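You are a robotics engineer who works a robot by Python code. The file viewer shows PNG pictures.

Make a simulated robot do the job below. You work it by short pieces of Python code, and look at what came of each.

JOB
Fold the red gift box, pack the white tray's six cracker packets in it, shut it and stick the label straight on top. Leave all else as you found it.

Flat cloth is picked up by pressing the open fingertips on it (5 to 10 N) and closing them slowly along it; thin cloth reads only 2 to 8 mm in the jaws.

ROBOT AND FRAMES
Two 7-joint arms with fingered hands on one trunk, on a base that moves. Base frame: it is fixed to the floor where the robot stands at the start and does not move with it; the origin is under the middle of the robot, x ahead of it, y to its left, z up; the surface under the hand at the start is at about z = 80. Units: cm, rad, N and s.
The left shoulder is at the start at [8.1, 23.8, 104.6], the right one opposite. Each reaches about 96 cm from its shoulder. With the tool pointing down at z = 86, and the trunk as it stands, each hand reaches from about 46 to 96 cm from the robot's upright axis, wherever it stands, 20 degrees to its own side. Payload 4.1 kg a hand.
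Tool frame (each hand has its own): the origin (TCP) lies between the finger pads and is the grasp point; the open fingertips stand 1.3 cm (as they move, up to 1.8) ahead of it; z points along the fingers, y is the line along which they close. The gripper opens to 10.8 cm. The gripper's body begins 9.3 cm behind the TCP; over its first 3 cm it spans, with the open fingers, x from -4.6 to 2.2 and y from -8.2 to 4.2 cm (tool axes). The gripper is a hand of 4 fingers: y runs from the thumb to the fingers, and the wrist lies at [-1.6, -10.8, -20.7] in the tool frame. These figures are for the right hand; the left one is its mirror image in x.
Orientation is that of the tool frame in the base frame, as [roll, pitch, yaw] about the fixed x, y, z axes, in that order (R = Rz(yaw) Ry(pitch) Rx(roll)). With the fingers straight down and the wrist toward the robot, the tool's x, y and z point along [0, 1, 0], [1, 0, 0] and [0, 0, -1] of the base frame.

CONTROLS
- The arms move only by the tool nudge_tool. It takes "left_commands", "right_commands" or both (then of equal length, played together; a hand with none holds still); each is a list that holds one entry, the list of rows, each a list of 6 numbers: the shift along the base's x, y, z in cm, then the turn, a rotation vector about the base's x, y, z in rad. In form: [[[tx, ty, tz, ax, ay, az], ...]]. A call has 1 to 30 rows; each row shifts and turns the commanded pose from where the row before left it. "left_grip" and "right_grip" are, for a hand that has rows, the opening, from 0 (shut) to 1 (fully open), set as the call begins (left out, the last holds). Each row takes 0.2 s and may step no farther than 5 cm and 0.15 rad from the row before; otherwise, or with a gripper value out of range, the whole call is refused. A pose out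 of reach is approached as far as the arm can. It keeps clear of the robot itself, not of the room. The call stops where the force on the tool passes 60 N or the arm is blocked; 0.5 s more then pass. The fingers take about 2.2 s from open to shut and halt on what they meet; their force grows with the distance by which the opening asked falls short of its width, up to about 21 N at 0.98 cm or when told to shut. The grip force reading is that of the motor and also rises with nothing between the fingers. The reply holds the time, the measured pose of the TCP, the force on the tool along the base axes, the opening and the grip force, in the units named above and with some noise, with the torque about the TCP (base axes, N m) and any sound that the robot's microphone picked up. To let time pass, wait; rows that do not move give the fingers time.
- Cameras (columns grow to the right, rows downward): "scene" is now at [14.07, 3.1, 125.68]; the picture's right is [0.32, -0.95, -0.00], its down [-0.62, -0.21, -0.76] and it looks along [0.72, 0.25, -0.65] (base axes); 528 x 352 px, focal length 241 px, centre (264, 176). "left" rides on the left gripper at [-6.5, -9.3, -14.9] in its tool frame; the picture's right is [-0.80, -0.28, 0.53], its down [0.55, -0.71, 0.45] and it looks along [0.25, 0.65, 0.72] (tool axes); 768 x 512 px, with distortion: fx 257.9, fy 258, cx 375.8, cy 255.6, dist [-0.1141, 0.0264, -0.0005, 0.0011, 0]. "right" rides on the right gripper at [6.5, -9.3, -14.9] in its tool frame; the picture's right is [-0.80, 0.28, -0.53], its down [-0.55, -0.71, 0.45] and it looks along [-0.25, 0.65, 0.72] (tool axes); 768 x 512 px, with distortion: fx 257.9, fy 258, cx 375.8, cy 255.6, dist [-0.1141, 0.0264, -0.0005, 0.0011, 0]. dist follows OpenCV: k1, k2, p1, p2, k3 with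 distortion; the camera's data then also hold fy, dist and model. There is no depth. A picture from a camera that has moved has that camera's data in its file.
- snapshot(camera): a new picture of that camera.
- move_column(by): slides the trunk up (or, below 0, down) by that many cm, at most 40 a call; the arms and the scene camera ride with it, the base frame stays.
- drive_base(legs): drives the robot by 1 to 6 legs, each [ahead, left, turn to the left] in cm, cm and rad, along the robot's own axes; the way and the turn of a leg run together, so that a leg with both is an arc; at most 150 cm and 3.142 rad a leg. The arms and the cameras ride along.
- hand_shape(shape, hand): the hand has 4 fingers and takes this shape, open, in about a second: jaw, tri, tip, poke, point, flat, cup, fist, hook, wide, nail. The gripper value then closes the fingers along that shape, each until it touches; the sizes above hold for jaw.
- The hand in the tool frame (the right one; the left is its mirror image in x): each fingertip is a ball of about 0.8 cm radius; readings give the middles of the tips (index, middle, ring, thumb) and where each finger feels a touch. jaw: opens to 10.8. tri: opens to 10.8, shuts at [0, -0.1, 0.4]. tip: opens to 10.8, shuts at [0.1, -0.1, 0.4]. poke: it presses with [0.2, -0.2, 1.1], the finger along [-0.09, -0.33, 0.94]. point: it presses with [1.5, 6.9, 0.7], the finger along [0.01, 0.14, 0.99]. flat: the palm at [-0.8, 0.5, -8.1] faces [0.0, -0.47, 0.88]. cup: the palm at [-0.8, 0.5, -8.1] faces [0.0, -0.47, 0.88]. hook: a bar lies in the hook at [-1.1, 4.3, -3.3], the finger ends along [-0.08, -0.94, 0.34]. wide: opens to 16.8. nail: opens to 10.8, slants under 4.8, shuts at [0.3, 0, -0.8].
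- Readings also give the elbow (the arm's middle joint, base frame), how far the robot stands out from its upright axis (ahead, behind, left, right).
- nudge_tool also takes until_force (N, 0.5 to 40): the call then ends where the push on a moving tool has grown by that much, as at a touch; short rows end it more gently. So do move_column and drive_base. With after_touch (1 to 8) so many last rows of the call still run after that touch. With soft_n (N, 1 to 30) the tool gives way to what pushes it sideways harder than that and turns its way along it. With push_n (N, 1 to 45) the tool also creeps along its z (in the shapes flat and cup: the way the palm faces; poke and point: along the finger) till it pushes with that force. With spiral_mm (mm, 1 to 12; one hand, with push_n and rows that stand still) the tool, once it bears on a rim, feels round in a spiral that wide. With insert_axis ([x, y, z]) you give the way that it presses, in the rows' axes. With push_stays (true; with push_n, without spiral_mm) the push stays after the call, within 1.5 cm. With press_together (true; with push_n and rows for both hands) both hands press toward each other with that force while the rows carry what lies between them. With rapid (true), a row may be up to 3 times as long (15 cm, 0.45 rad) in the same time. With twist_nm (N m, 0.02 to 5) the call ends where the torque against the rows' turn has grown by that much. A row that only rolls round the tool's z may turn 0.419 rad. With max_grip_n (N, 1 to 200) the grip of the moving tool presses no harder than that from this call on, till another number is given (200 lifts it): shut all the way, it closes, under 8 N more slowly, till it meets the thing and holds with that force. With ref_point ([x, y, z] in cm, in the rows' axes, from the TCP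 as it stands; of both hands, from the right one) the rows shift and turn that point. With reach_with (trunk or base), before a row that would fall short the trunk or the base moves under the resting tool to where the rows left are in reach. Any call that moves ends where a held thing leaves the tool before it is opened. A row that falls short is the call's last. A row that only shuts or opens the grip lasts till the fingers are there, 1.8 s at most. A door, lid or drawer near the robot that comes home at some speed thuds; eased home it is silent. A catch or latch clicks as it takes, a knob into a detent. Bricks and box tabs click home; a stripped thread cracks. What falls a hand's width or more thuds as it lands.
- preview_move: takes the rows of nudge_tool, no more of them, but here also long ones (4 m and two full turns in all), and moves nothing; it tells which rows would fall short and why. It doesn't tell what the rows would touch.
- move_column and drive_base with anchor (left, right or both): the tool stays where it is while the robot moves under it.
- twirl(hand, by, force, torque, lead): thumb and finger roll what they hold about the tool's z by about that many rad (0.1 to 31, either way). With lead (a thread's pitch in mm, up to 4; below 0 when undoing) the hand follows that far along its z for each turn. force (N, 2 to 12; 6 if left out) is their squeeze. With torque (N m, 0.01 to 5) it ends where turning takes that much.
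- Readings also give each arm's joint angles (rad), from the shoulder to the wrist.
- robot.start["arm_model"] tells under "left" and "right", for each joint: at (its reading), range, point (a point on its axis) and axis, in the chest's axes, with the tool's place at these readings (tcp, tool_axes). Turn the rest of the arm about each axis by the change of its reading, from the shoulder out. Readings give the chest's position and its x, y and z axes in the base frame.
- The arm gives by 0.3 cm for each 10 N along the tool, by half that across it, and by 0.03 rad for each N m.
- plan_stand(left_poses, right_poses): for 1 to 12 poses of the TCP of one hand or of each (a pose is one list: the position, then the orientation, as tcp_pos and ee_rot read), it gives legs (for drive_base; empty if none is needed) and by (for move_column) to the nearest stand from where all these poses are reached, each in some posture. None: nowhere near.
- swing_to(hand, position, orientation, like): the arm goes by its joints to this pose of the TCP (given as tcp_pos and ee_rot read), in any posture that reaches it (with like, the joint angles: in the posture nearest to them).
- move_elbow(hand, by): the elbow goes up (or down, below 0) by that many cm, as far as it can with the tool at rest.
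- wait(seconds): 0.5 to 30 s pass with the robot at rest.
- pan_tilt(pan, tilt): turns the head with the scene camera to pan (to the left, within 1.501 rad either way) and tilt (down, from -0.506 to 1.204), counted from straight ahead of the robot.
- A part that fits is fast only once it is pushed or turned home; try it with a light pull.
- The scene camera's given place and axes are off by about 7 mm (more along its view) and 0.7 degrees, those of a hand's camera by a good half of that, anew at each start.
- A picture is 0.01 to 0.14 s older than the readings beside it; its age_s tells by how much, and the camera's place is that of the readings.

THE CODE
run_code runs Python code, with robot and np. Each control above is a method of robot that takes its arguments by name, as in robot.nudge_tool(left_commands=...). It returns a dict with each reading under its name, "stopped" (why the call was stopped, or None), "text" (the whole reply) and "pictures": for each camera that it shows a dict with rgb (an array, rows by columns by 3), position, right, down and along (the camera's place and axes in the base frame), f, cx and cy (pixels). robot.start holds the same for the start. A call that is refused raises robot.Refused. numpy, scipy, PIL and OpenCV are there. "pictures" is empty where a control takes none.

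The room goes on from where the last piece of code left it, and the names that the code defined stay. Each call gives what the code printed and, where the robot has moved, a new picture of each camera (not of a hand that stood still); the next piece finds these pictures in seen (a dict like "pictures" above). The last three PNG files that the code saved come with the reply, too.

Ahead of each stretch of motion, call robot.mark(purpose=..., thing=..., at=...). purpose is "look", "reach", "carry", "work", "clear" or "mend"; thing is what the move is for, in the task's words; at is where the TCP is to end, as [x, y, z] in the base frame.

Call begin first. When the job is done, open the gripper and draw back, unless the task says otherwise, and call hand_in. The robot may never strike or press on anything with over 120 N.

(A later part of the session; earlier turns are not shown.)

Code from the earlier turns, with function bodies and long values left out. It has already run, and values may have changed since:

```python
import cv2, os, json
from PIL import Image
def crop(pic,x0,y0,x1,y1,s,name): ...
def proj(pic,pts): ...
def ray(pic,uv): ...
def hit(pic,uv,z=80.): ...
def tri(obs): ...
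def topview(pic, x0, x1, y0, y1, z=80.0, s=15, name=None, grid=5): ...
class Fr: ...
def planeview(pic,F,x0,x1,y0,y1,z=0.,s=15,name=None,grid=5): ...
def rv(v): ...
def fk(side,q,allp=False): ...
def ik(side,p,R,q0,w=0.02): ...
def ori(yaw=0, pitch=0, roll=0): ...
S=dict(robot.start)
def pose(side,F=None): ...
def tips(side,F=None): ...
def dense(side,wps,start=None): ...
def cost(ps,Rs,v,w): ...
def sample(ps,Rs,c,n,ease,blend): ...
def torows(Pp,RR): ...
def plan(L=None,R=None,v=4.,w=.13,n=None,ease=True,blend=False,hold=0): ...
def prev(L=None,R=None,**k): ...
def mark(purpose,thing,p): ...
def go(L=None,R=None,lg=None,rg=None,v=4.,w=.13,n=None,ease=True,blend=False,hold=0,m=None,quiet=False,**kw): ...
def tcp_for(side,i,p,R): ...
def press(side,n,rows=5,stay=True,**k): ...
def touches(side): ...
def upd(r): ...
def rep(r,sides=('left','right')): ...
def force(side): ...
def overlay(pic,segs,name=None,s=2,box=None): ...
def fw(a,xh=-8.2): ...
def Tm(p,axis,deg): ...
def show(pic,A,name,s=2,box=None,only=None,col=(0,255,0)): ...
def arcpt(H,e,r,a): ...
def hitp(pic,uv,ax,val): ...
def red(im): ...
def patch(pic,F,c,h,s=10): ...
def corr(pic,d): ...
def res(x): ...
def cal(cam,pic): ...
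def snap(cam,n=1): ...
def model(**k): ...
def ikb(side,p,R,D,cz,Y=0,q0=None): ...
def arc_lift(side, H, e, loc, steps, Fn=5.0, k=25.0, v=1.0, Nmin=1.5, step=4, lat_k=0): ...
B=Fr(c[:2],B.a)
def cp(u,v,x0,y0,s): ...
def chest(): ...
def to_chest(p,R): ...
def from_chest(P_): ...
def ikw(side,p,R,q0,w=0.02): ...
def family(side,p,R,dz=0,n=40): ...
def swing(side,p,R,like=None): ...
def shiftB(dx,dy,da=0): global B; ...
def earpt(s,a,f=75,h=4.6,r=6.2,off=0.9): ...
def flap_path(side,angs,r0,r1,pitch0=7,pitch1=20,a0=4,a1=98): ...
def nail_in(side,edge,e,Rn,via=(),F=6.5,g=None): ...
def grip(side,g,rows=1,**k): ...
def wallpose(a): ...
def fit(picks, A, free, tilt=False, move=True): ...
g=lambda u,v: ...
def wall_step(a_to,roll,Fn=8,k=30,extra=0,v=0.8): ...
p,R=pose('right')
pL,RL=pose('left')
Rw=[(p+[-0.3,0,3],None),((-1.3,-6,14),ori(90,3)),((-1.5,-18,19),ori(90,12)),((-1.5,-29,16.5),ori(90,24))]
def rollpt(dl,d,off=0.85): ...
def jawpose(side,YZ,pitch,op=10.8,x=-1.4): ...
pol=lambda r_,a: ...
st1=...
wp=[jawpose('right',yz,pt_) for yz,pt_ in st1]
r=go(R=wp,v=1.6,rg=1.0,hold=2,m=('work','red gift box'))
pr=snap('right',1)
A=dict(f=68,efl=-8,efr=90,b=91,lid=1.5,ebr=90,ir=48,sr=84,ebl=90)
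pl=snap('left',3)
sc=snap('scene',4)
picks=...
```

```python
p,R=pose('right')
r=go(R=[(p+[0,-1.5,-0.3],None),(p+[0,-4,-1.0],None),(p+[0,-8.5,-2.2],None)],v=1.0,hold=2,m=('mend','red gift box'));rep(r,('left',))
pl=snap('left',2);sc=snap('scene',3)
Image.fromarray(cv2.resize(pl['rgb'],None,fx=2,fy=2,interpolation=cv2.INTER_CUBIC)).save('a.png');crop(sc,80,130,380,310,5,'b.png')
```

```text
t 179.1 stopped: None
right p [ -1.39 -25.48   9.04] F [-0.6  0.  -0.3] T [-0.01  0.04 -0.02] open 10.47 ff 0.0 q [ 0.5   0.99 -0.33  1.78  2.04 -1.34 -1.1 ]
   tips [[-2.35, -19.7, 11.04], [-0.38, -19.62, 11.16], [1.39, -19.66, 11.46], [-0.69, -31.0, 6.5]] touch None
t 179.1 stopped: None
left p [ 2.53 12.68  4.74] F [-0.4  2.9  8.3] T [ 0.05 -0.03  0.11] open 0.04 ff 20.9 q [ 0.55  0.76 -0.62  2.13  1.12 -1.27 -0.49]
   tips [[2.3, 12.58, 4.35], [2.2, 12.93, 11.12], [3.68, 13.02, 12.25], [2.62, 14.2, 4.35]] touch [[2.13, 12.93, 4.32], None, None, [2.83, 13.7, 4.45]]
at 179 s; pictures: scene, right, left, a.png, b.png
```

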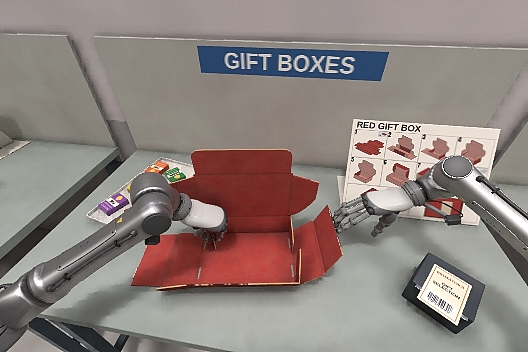

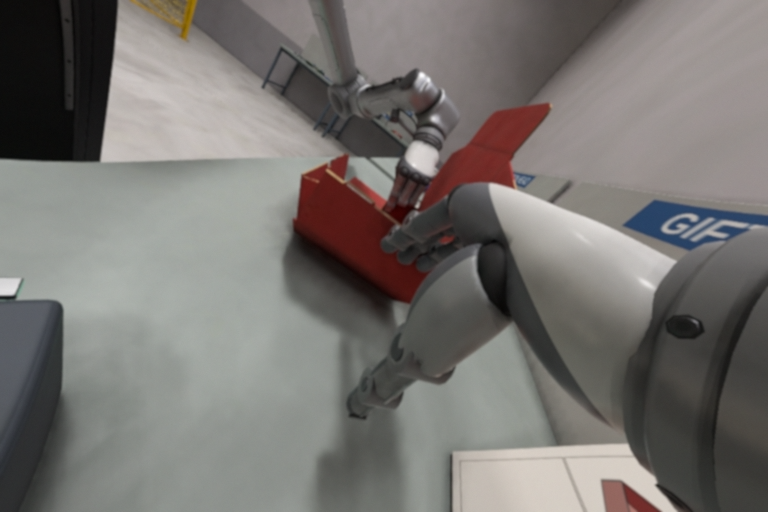

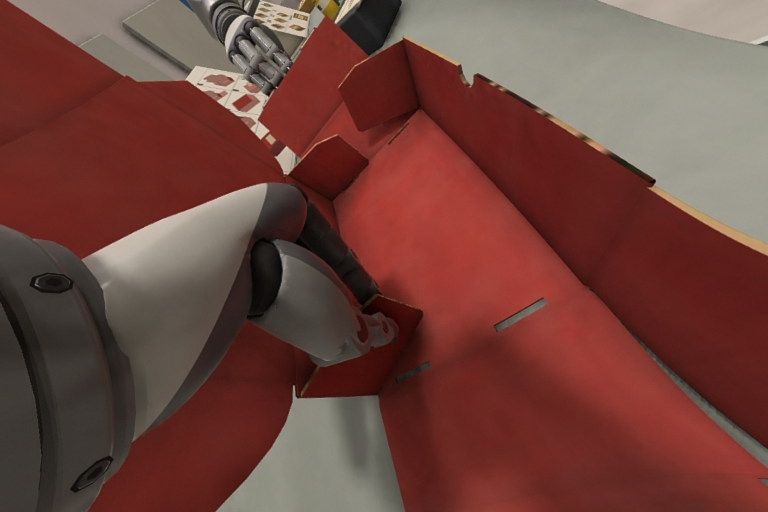

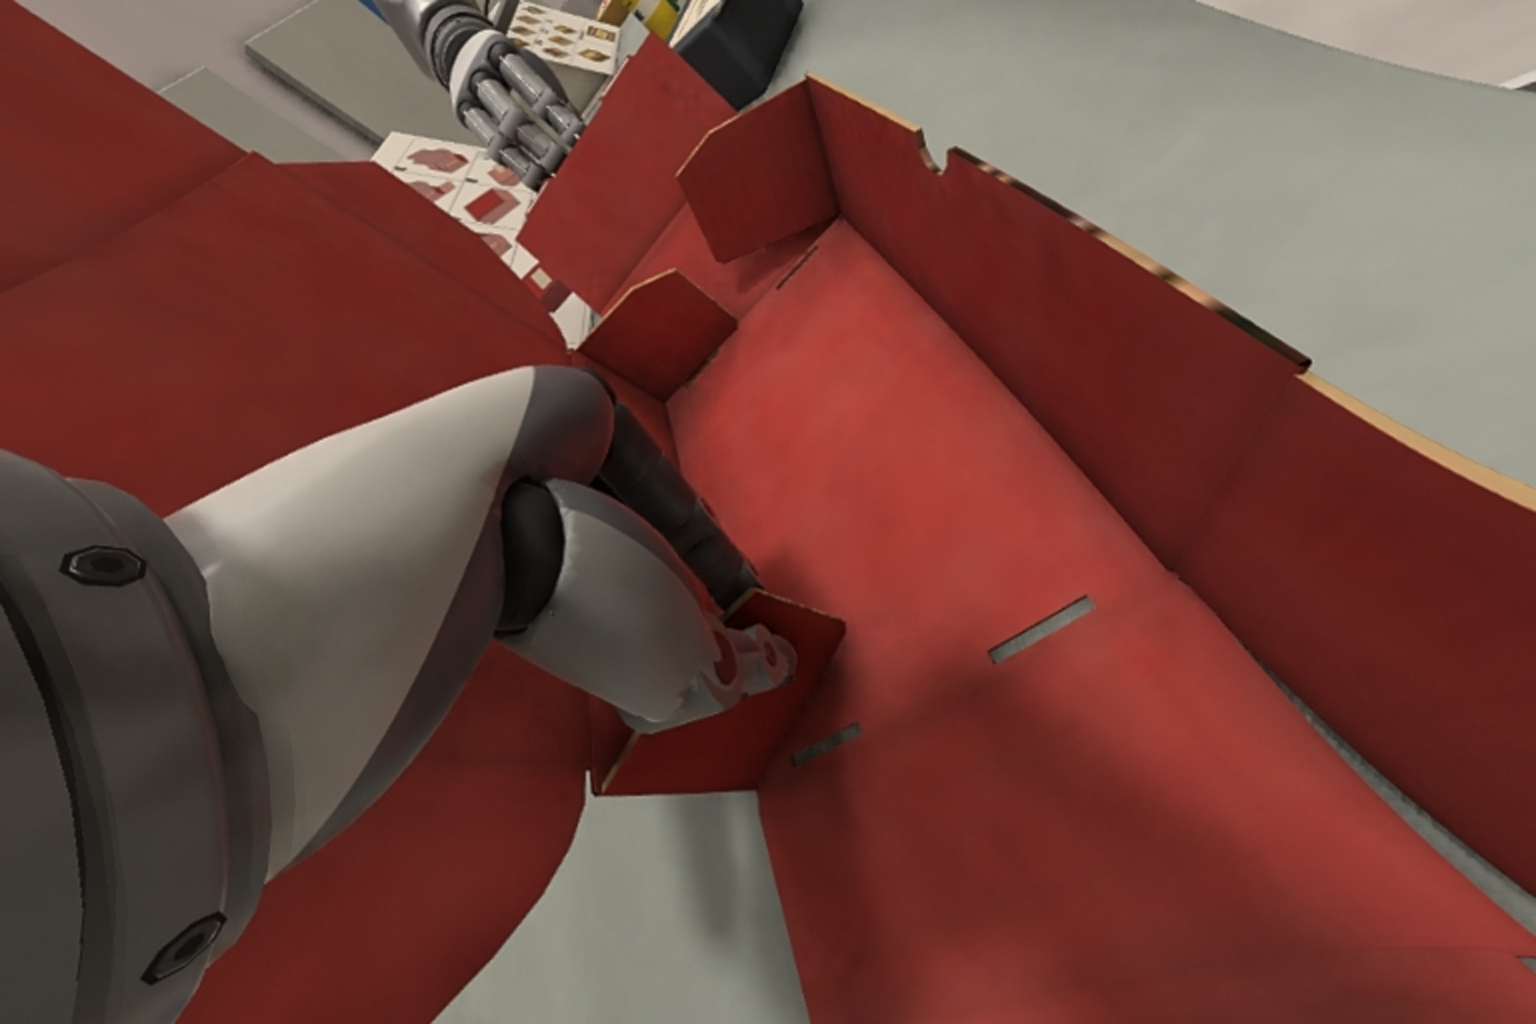

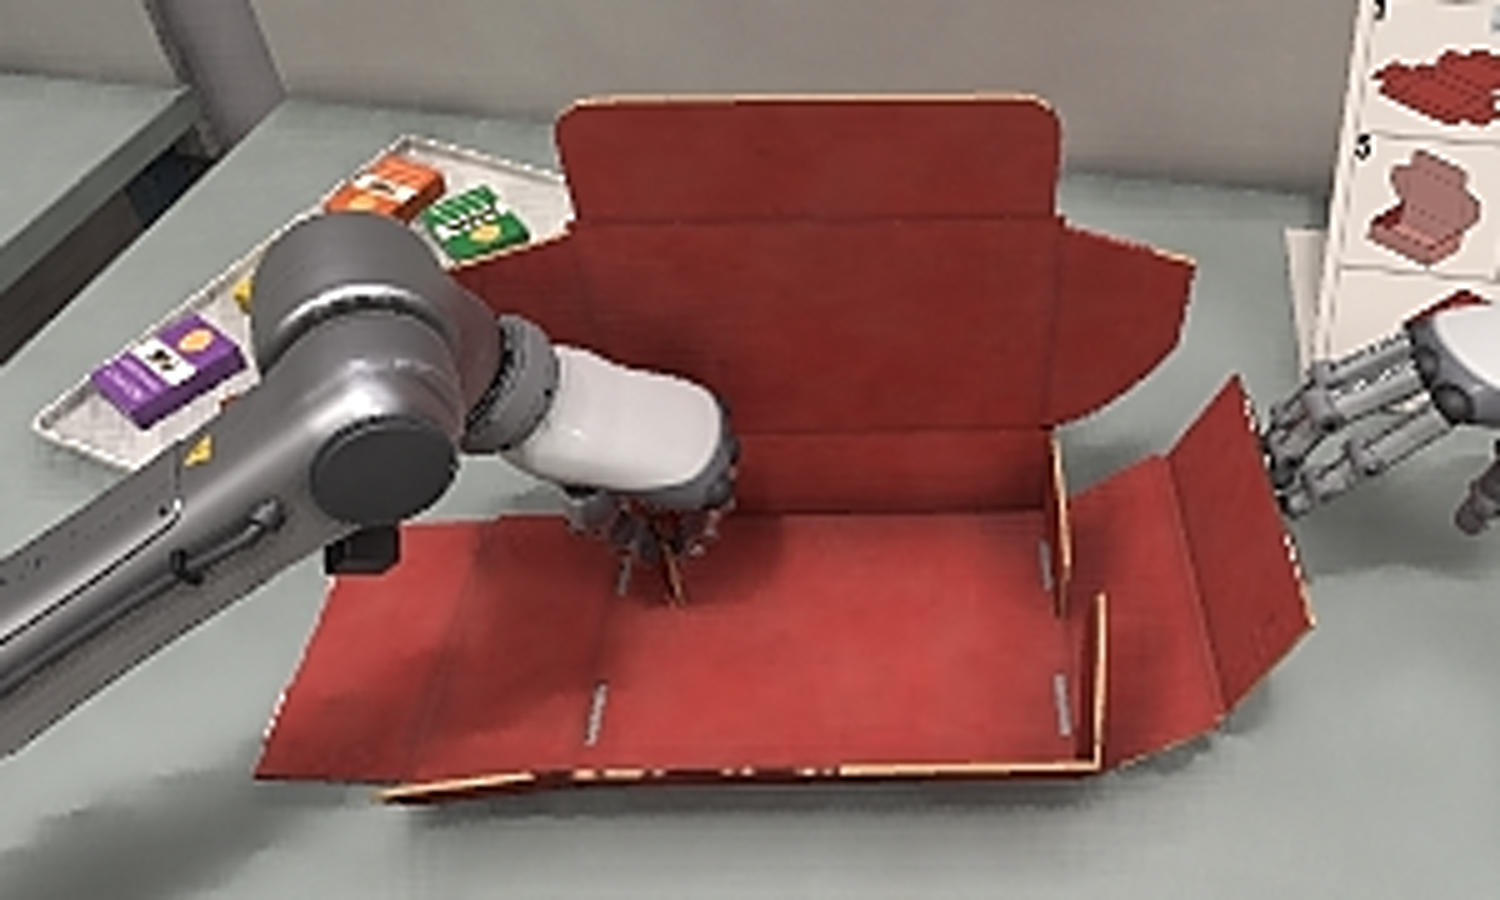

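```python
h=lambda u,v:cp(u,v,0,0,2);g=lambda u,v:cp(u,v,80,130,5)
picks=[(pl,h(826,745),'slotl4','c'),(pl,h(1042,630),'slotl-4','c'),(pl,h(797,268),'slotr-4','c'),(pl,h(807,75),'front',1),(pl,h(1310,362),'front',5),(pl,h(757,792),'base',2),(pl,h(597,795),'back',2),(pl,h(250,152),'lid',1),(pl,h(374,163),'dr',4),(pl,h(845,625),'ebl',2),(pl,h(650,33),'ir',1),(pl,h(517,240),'ir',2),(pl,h(675,270),'ebr',3),(pl,h(677,178),'efr',3),
(sc,g(255,777),'il',1),(sc,g(1194,263),'dr',4),(sc,g(1063,217),'lid',1),(sc,g(596,712),'slotl-4','c'),(sc,g(1063,705),'slotr-4','c'),(sc,g(1045,565),'slotr4','c'),(sc,g(1236,375),'ir',2),(sc,g(1313,626),'ir',1),(sc,g(1165,455),'sr',2),(sc,g(1226,718),'sr',1)]
x=fit(picks,A,['f','b','lid','ebl','sr','ir','ebr','efr'],tilt=True)
```

```text
shift [-0.72  4.19] turn -3.52 z 0.04 tilt [-0.3 -0.2] {'f': np.float64(65.9), 'b': np.float64(91.5), 'lid': np.float64(2.5), 'ebl': np.float64(119.4), 'sr': np.float64(35.7), 'ir': np.float64(33.4), 'ebr': np.float64(92.7), 'efr': np.float64(89.7)}
[[-0.1, 0.1], [-1.0, 0.6], [0.1, 0.8], [0.2, -2.0], [-0.2, -0.2], [1.2, 1.1], [-0.1, -0.4], [2.3, 0.1], [-1.1, -0.6], [0.6, -0.9], [2.0, -0.1], [0.0, -0.3], [-0.3, 0.1], [-0.2, 0.1], [-0.2, 0.9], [-0.1, -1.2], [-0.5, -0.5], [-0.1, 0.1], [-0.1, -0.7], [0.1, -0.9], [-0.1, -0.5], [-0.1, -0.9], [-0.9, 0.0], [-0.9, 1.3]]
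at 179 s; pictures: none, as the robot has not moved
```

```python
shiftB(x[0],x[1],np.degrees(x[2]))
p,R=pose('left');tp=tips('left');pin=(tp[0]+tp[3])/2;PIN=R.T@(pin-p);print(pin)
R1=rv([0,np.radians(13),0])@R
r=go(L=[(pin+[0,0,-0.08]-R1@PIN,R1)],w=0.05,hold=2,m=('mend','red gift box'))
pl=snap('left',2);pr=snap('right',2);sc=snap('scene',2)
A=dict(f=66,efl=-8,efr=90,b=91.5,lid=-5,ebr=92,ir=33,sr=36,ebl=119)
show(pr,A,'a.png',box=(250,60,600,330),s=4);show(sc,A,'b.png',s=5,box=(110,130,380,310))
```

```text
[2.60987613 9.38387108 4.35325061]
t 181.2 stopped: None
left p [2.93 8.47 4.59] F [-2.5  3.2 11.5] T [ 0.22 -0.17  0.2 ] open 0.0 ff 20.7 q [ 0.65  0.74 -0.61  1.98  1.35 -1.37 -0.48]
   tips [[2.63, 8.35, 4.26], [4.01, 8.71, 10.89], [5.7, 8.89, 11.65], [2.84, 9.99, 4.21]] touch [[2.43, 8.69, 4.26], None, None, [3.12, 9.54, 4.27]]
at 181 s; pictures: scene, left, a.png, b.png
```

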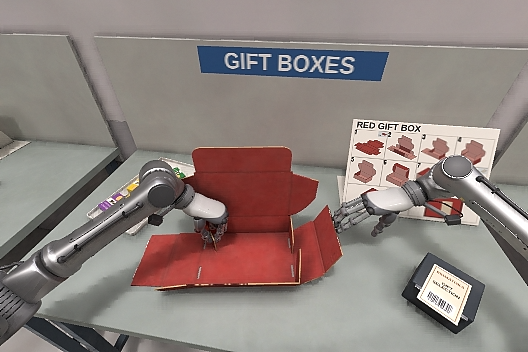

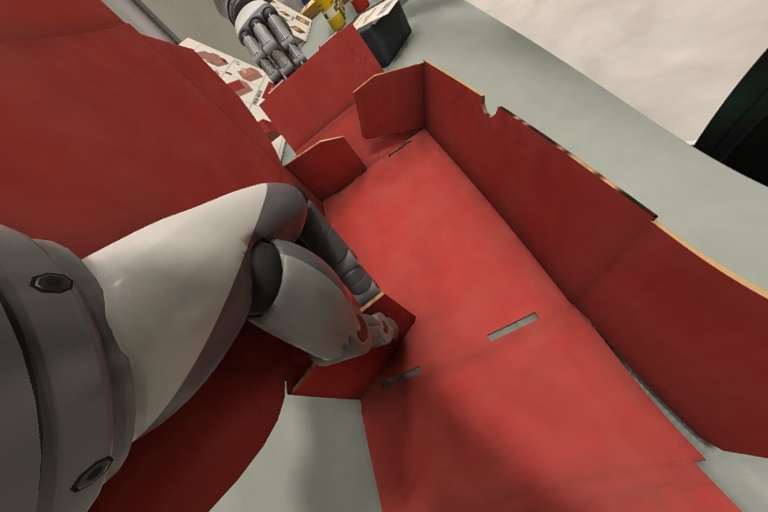

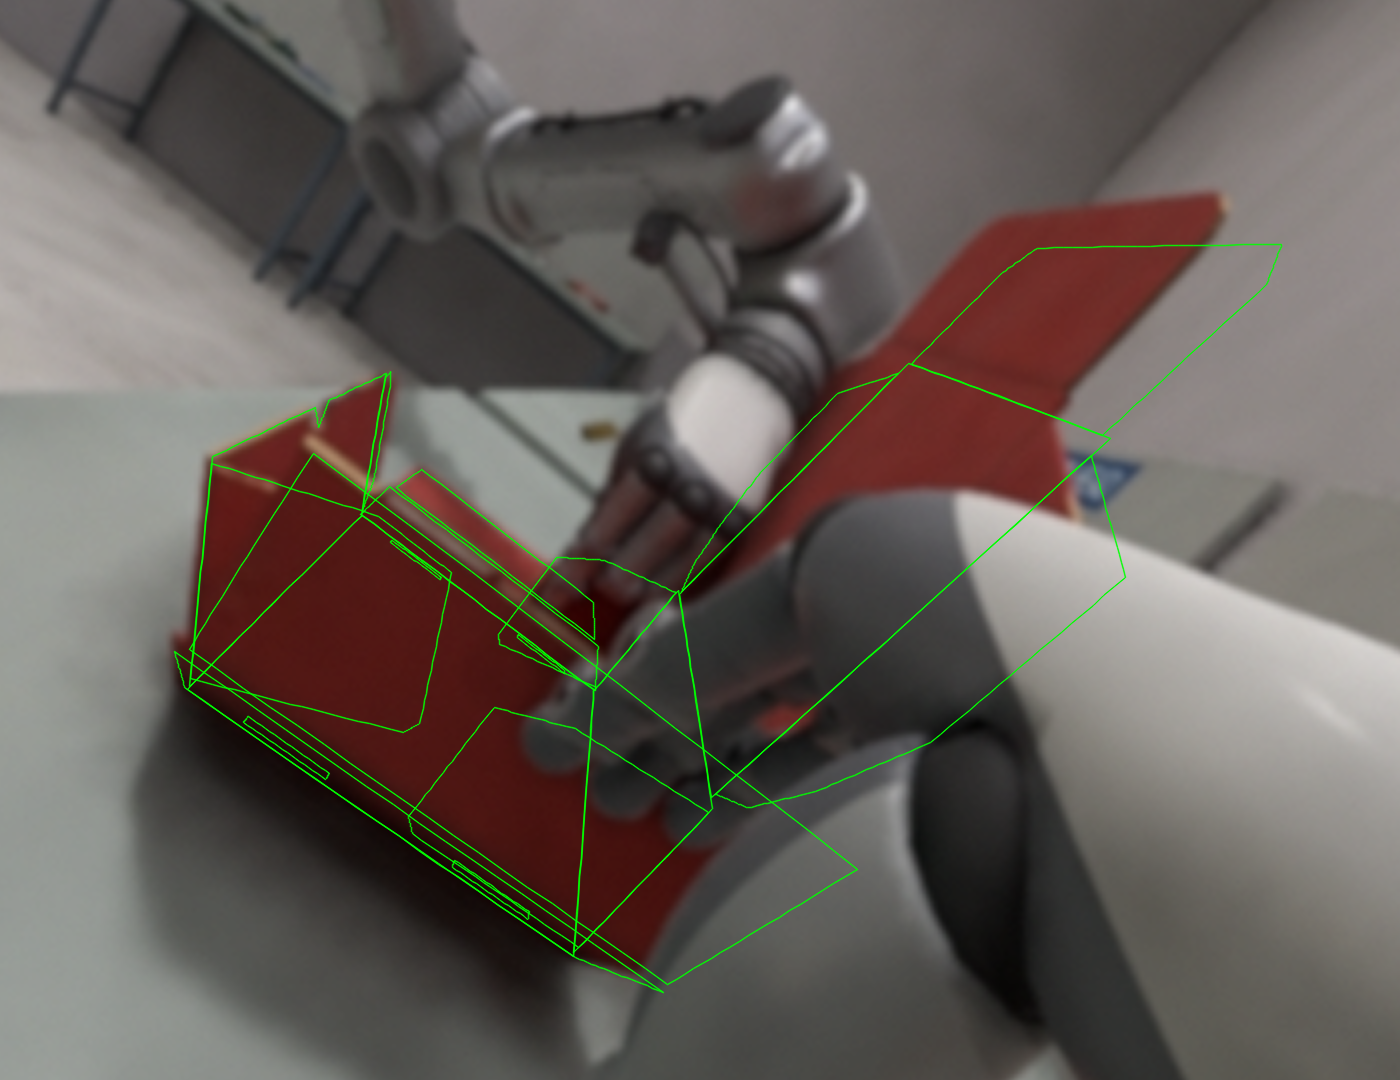

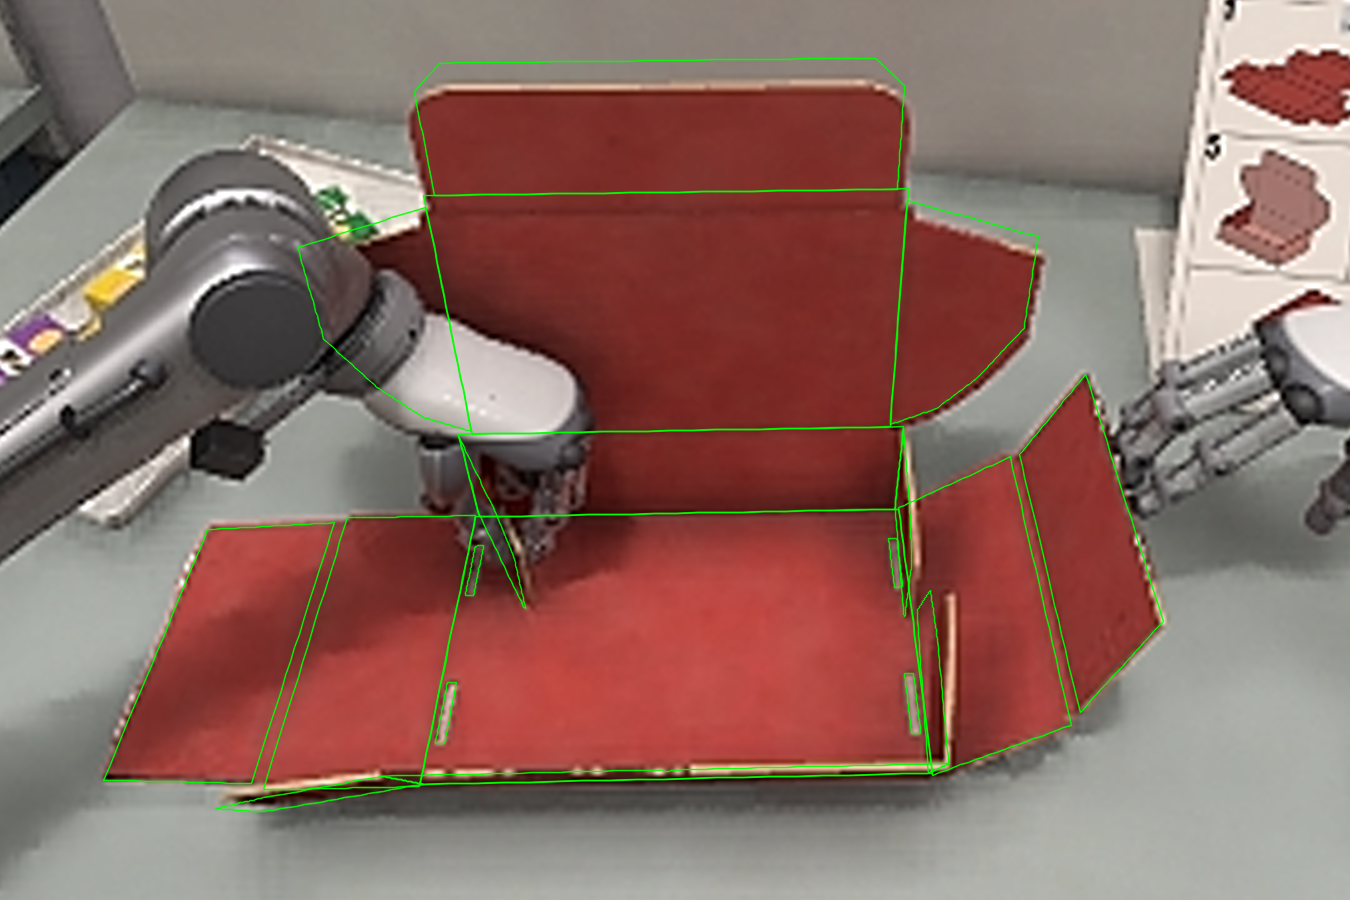

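```python
import inspect
print(st1)
print(PIN)
print(pose('left'), pose('right'))
```

```text
[((-12.3, 14.5), 27), ((-12.2, 11.3), 28), ((-10.8, 10.0), 28), (array([-9.33437196, 10.51687032]), 28.0), (array([-7.30738668, 11.84426323]), 26.867924528301888), (array([-5.10560515, 12.78681618]), 25.735849056603772), (array([-2.8003351 , 13.32454084]), 24.60377358490566), (array([-0.46445962, 13.45038339]), 23.471698113207548), (array([ 1.82986369, 13.17015667]), 22.339622641509436)]
[-0.145 -0.71   0.37 ]
(array([2.92791342, 8.46530901, 4.59      ]), array([[ 0.99806012,  0.0601416 , -0.01609293],
       [ 0.0604236 , -0.99801674,  0.01765134],
       [-0.01499944, -0.01858949, -0.99971468]])) (array([  1.14583708, -29.65433296,   9.03      ]), array([[-0.99853113, -0.05146777, -0.01693071],
       [-0.05403314,  0.92286959,  0.3813032 ],
       [-0.00399999,  0.38165794, -0.92429498]]))
at 181 s; pictures: none, as the robot has not moved
```

```python
ps=snap('scene',3);pl=snap('left',3);pr=snap('right',3)
crop(ps,100,60,420,300,3,'a.png');Image.fromarray(pl['rgb']).save('b.png');Image.fromarray(pr['rgb']).save('c.png')
print(B.b(ps['position']),B.b(pl['position']),B.b(pr['position']))
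```

```text
[-38.80468398  -4.18523922  60.47833286] [-3.98425959 16.91977837 19.37037343] [ -4.94580727 -43.92242176  19.03534478]
at 181 s; pictures: a.png, b.png, c.png
```

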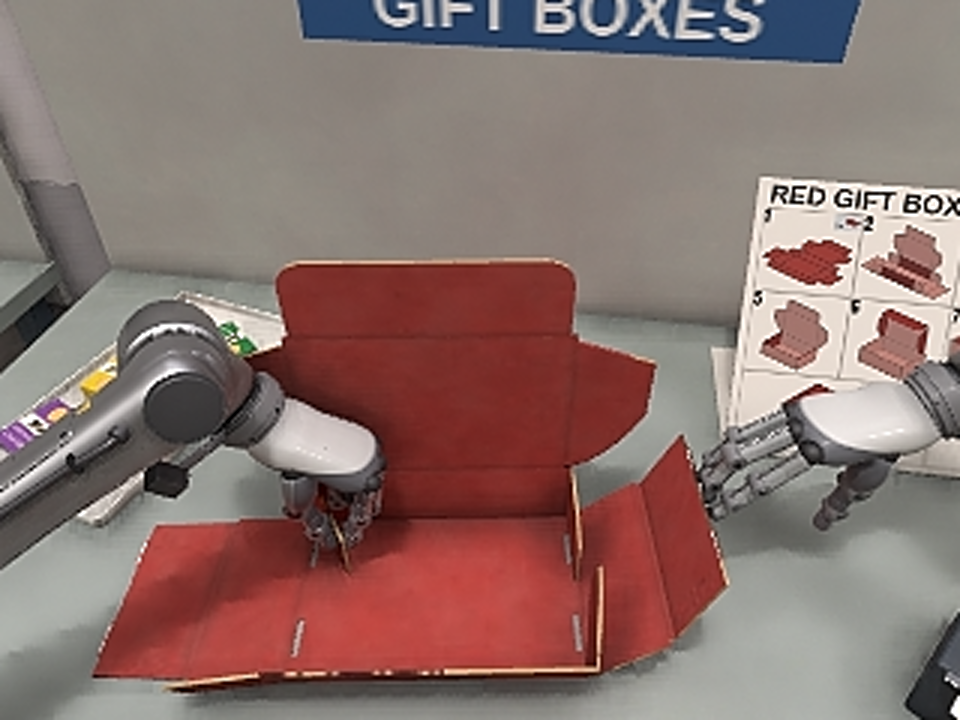

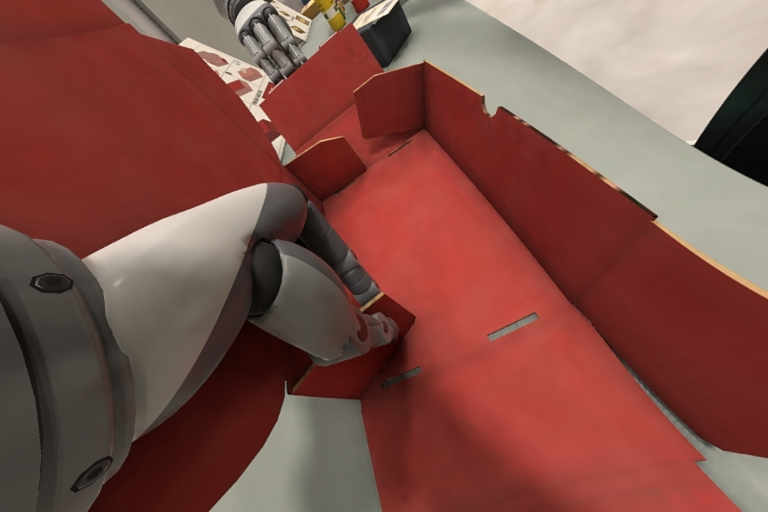

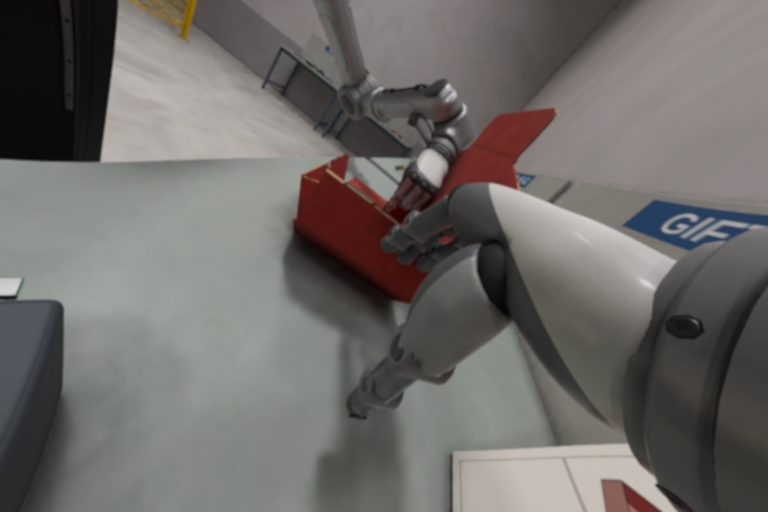

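```python
p,R=pose('left');pin=p+R@PIN
wp=[]
for a in (3.5,7):
    Ri=rv([0,np.radians(a),0])@R;wp.append((pin-Ri@PIN,Ri))
r=go(L=wp,v=0.5,w=0.035,hold=2,m=('work','red gift box','left'))
ps=snap('scene',3);pl=snap('left',3);pr=snap('right',3)
A=dict(f=66,b=91.5,efr=88,efl=-8,ebr=92,ebl=119,sr=36,ir=33,lid=-7)
show(ps,A,'a.png',3,(100,60,420,300));show(pl,A,'b.png',2,(0,0,500,300));show(pr,A,'c.png',3,(270,80,600,330))
```

```text
t 183.1 stopped: None
left p [3.   8.64 4.6 ] F [-2.4  2.5 11.6] T [ 0.25 -0.37  0.23] open 0.0 ff 20.6 q [ 0.69  0.72 -0.61  1.89  1.45 -1.43 -0.47]
   tips [[2.68, 8.61, 4.3], [4.79, 8.87, 10.74], [6.56, 9.05, 11.31], [2.87, 10.17, 4.24]] touch [[2.52, 9.07, 4.33], None, None, [3.14, 9.73, 4.28]]
at 183 s; pictures: scene, left, a.png, b.png, c.png
```

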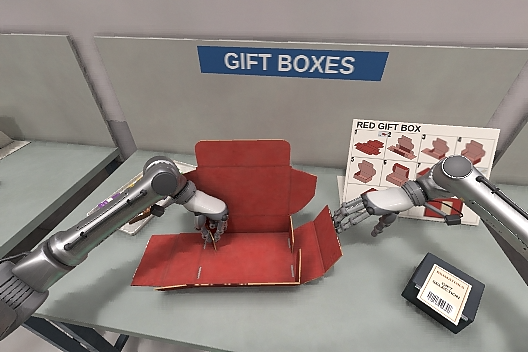

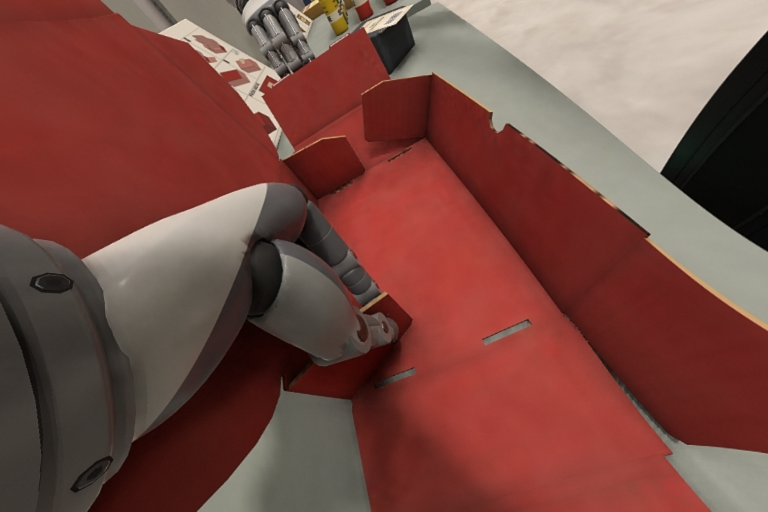

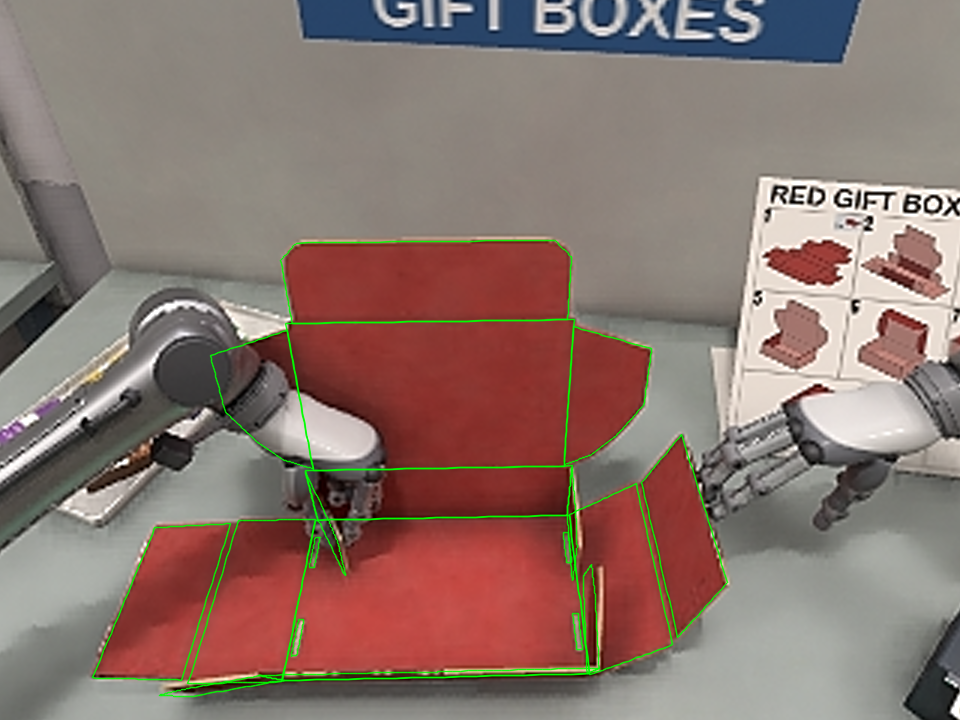

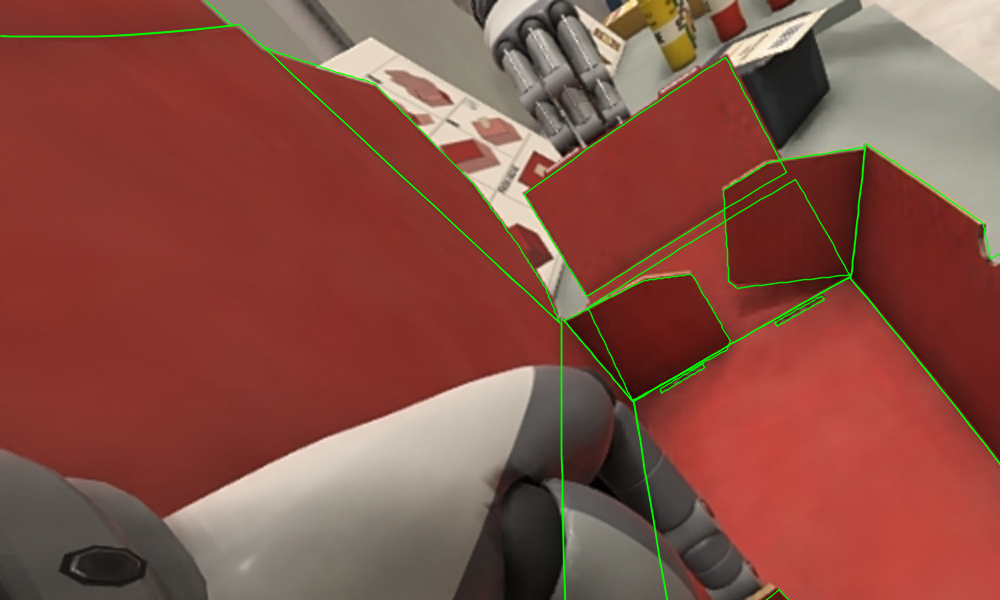

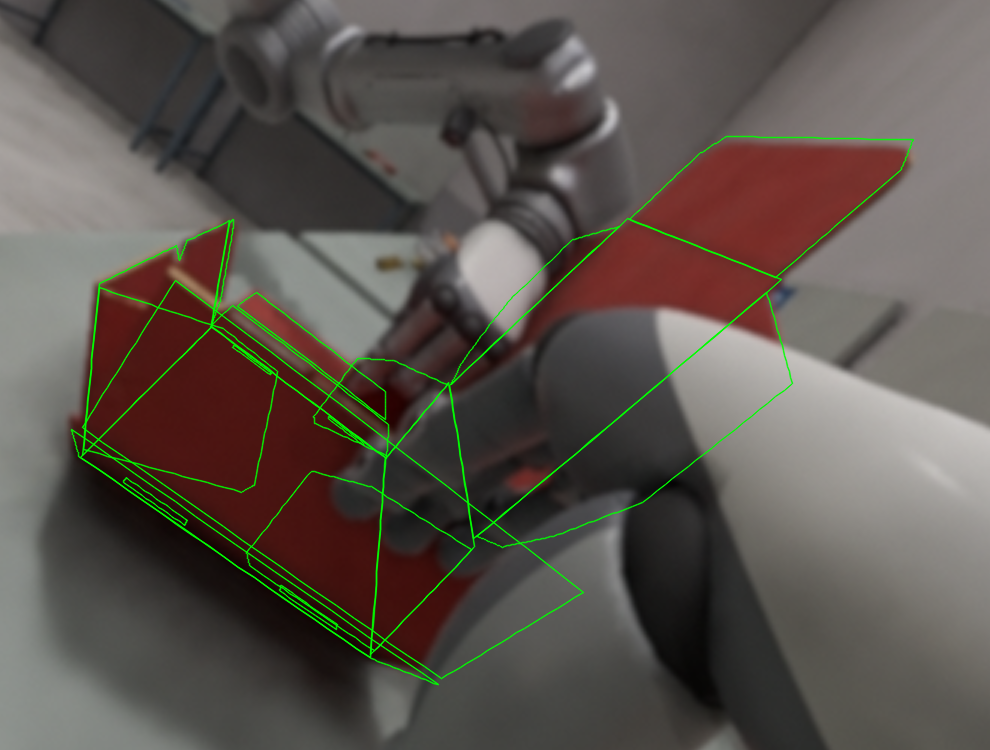

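```python
print(np.round(tips('right'),2))
wp=[jawpose('right',yz,pt) for yz,pt in st1[3:]]
print([np.round(w[0],1).tolist() for w in wp])
r=go(R=wp,v=1.0,blend=True,until_force=8,m=('work','red gift box'))
rep(r,('left',))
```

```text
[[ -0.18 -23.94  11.04]
 [  1.78 -23.74  11.16]
 [  3.55 -23.68  11.46]
 [  2.17 -35.12   6.5 ]]
[[-1.4, -28.0, 8.0], [-1.4, -26.0, 9.4], [-1.4, -23.9, 10.5], [-1.4, -21.6, 11.1], [-1.4, -19.3, 11.3], [-1.4, -17.1, 11.2]]
t 189.4 stopped: None
right p [ -1.56 -17.14  11.29] F [-0.7 -0.8  1. ] T [ 0.04 -0.02 -0.02] open 10.56 ff 0.0 q [ 0.55  0.91 -0.48  2.07  1.81 -1.1  -0.73]
   tips [[-2.52, -11.5, 13.14], [-0.57, -11.18, 13.21], [1.18, -11.3, 13.7], [-0.82, -22.65, 8.74]] touch [None, [-0.16, -10.78, 12.54], None, None]
t 189.4 stopped: None
left p [3.01 8.59 4.55] F [-2.6  3.4 12.2] T [ 0.18 -0.36  0.24] open 0.0 ff 20.6 q [ 0.69  0.72 -0.61  1.89  1.45 -1.42 -0.47]
   tips [[2.69, 8.56, 4.25], [4.79, 8.83, 10.69], [6.56, 9.01, 11.26], [2.87, 10.11, 4.18]] touch [[2.5, 9.05, 4.37], None, None, [3.07, 9.71, 4.29]]
at 189 s; pictures: scene, right
```

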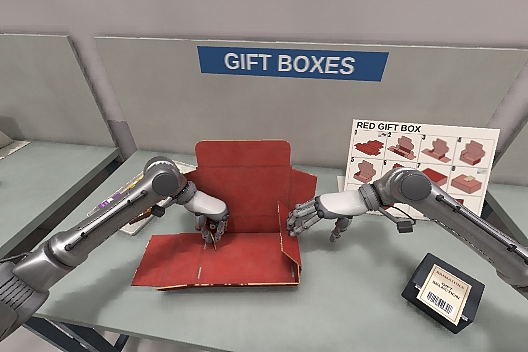

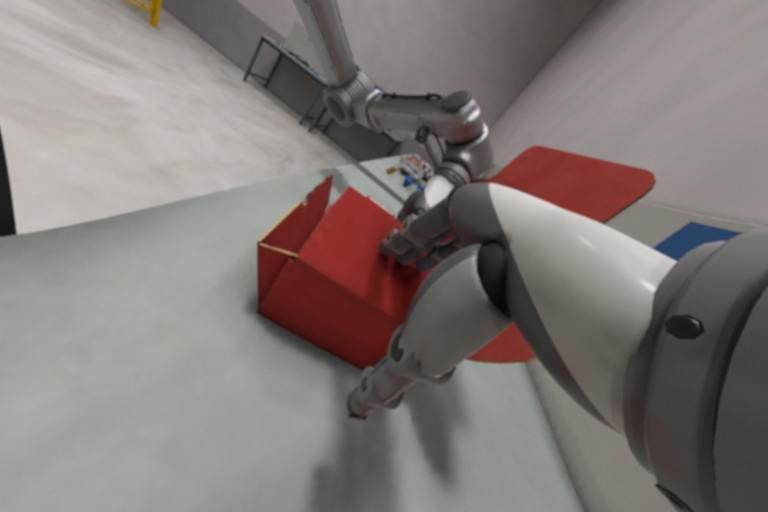

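```python
ps=snap('scene',3);pl=snap('left',3);pr=snap('right',3)
A=dict(f=66,b=91.5,efr=90,efl=-8,ebr=92,ebl=119,sr=82,ir=45,lid=-7)
show(ps,A,'a.png',6,(240,170,360,300));show(pl,A,'b.png',3,(230,0,500,240));show(pr,A,'c.png',4,(240,160,450,380),only=['front','efr','sr','ir','base'])
for d in (30,40,50,60,70,80,100,128,148,170,180): print(d,np.round(rollpt(d,5.3),2))
```

```text
30 [ 2.09 13.73]
40 [ 2.99 13.3 ]
50 [ 3.81 12.73]
60 [ 4.51 12.03]
70 [ 5.09 11.23]
80 [ 5.52 10.34]
100 [5.9  8.41]
128 [5.32 5.76]
148 [4.19 4.2 ]
170 [2.44 3.04]
180 [1.54 2.75]
at 189 s; pictures: a.png, b.png, c.png
```

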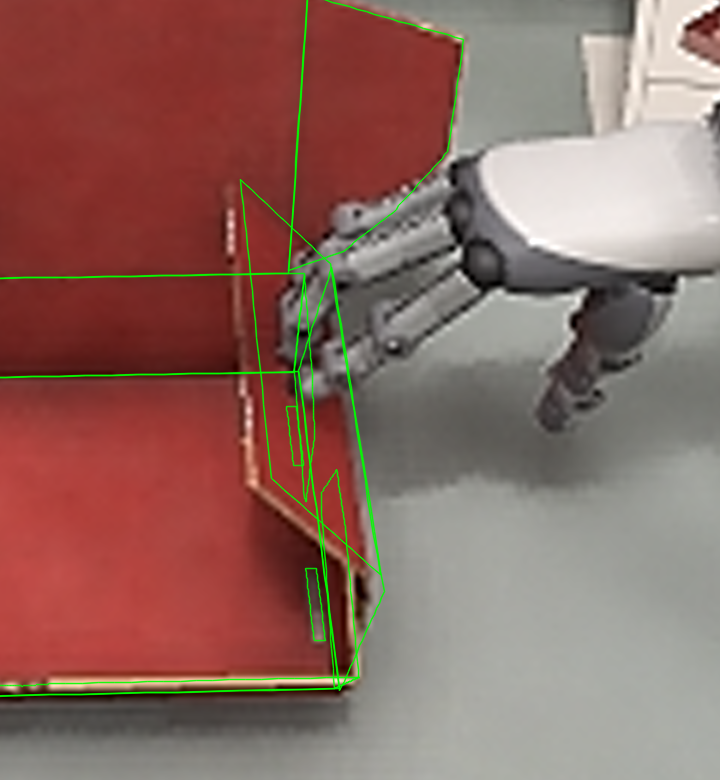

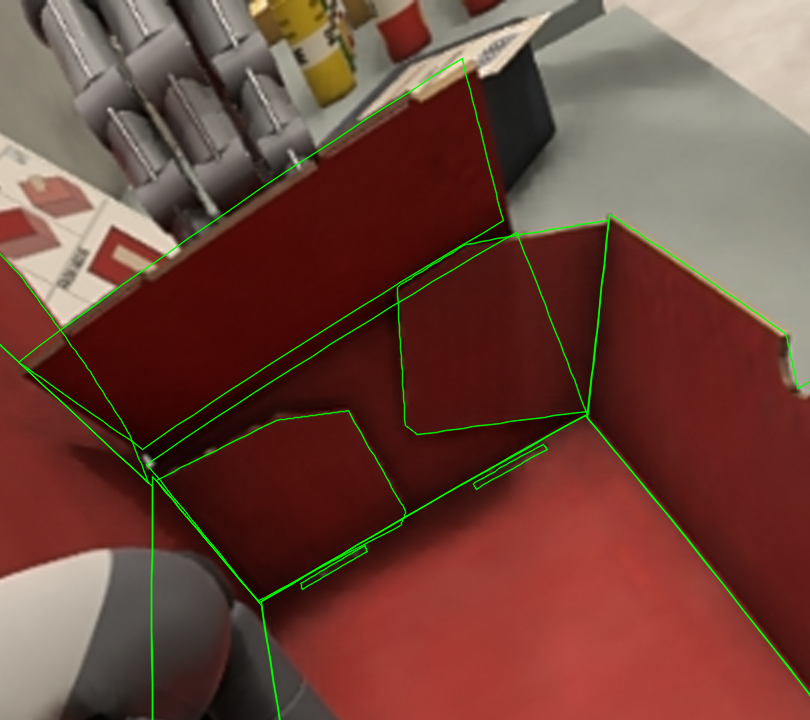

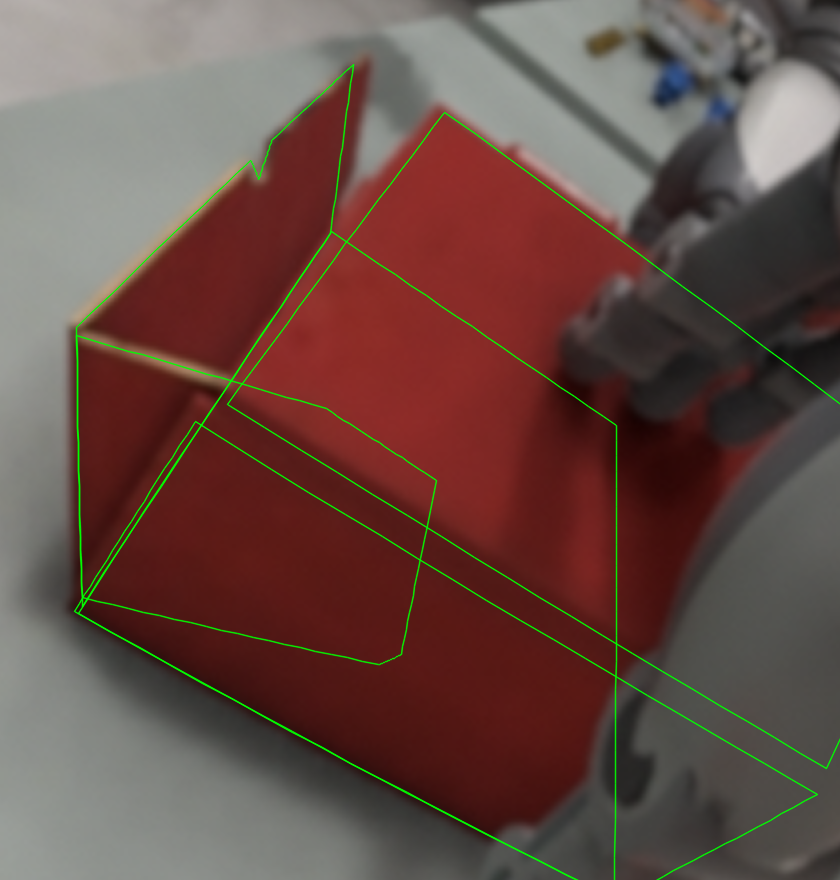

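```python
ds=[40,52,64,76,88,100]
wp=[jawpose('right',rollpt(d,5.3),np.interp(d,[30,100],[22,10])) for d in ds]
r=go(R=wp,v=0.9,blend=True,until_force=9,m=('work','red gift box'))
rep(r,('left',))
ps=snap('scene',3);pl=snap('left',3);pr=snap('right',3)
A=dict(f=70,b=91.5,efr=90,efl=-8,ebr=92,ebl=119,sr=90,ir=100,lid=-7)
show(ps,A,'a.png',6,(240,170,360,300));show(pl,A,'b.png',3,(230,0,500,240));show(pr,A,'c.png',3,(200,140,480,420),only=['front','efr','sr','ir','base'])
```

```text
t 191.8 stopped: stopped in row 6 (right hand): the force on the tool changed by as much as was asked; the commanded pose now lies on the row's line, as far along as the tool got
right p [ -1.22 -13.93  10.22] F [-0.5 -1.6  1.1] T [ 0.12  0.01 -0.02] open 10.56 ff 0.1 q [ 0.64  0.87 -0.6   2.1   1.63 -1.11 -0.57]
   tips [[-2.16, -8.1, 11.35], [-0.16, -7.72, 11.53], [1.53, -7.85, 11.89], [-0.5, -19.72, 8.38]] touch [None, [-0.0, -7.38, 10.77], None, None]
t 191.8 stopped: stopped in row 6 (right hand): the force on the tool changed by as much as was asked; the commanded pose now lies on the row's line, as far along as the tool got
left p [2.94 8.58 4.8 ] F [-0.9  2.1  5.5] T [ 0.14 -0.13  0.16] open 0.01 ff 20.8 q [ 0.69  0.72 -0.61  1.9   1.44 -1.42 -0.45]
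   tips [[2.62, 8.55, 4.5], [4.68, 8.78, 10.95], [6.44, 8.97, 11.54], [2.81, 10.2, 4.43]] touch [[2.47, 8.96, 4.55], None, None, [3.01, 9.68, 4.51]]
at 192 s; pictures: scene, right, a.png, b.png, c.png
```

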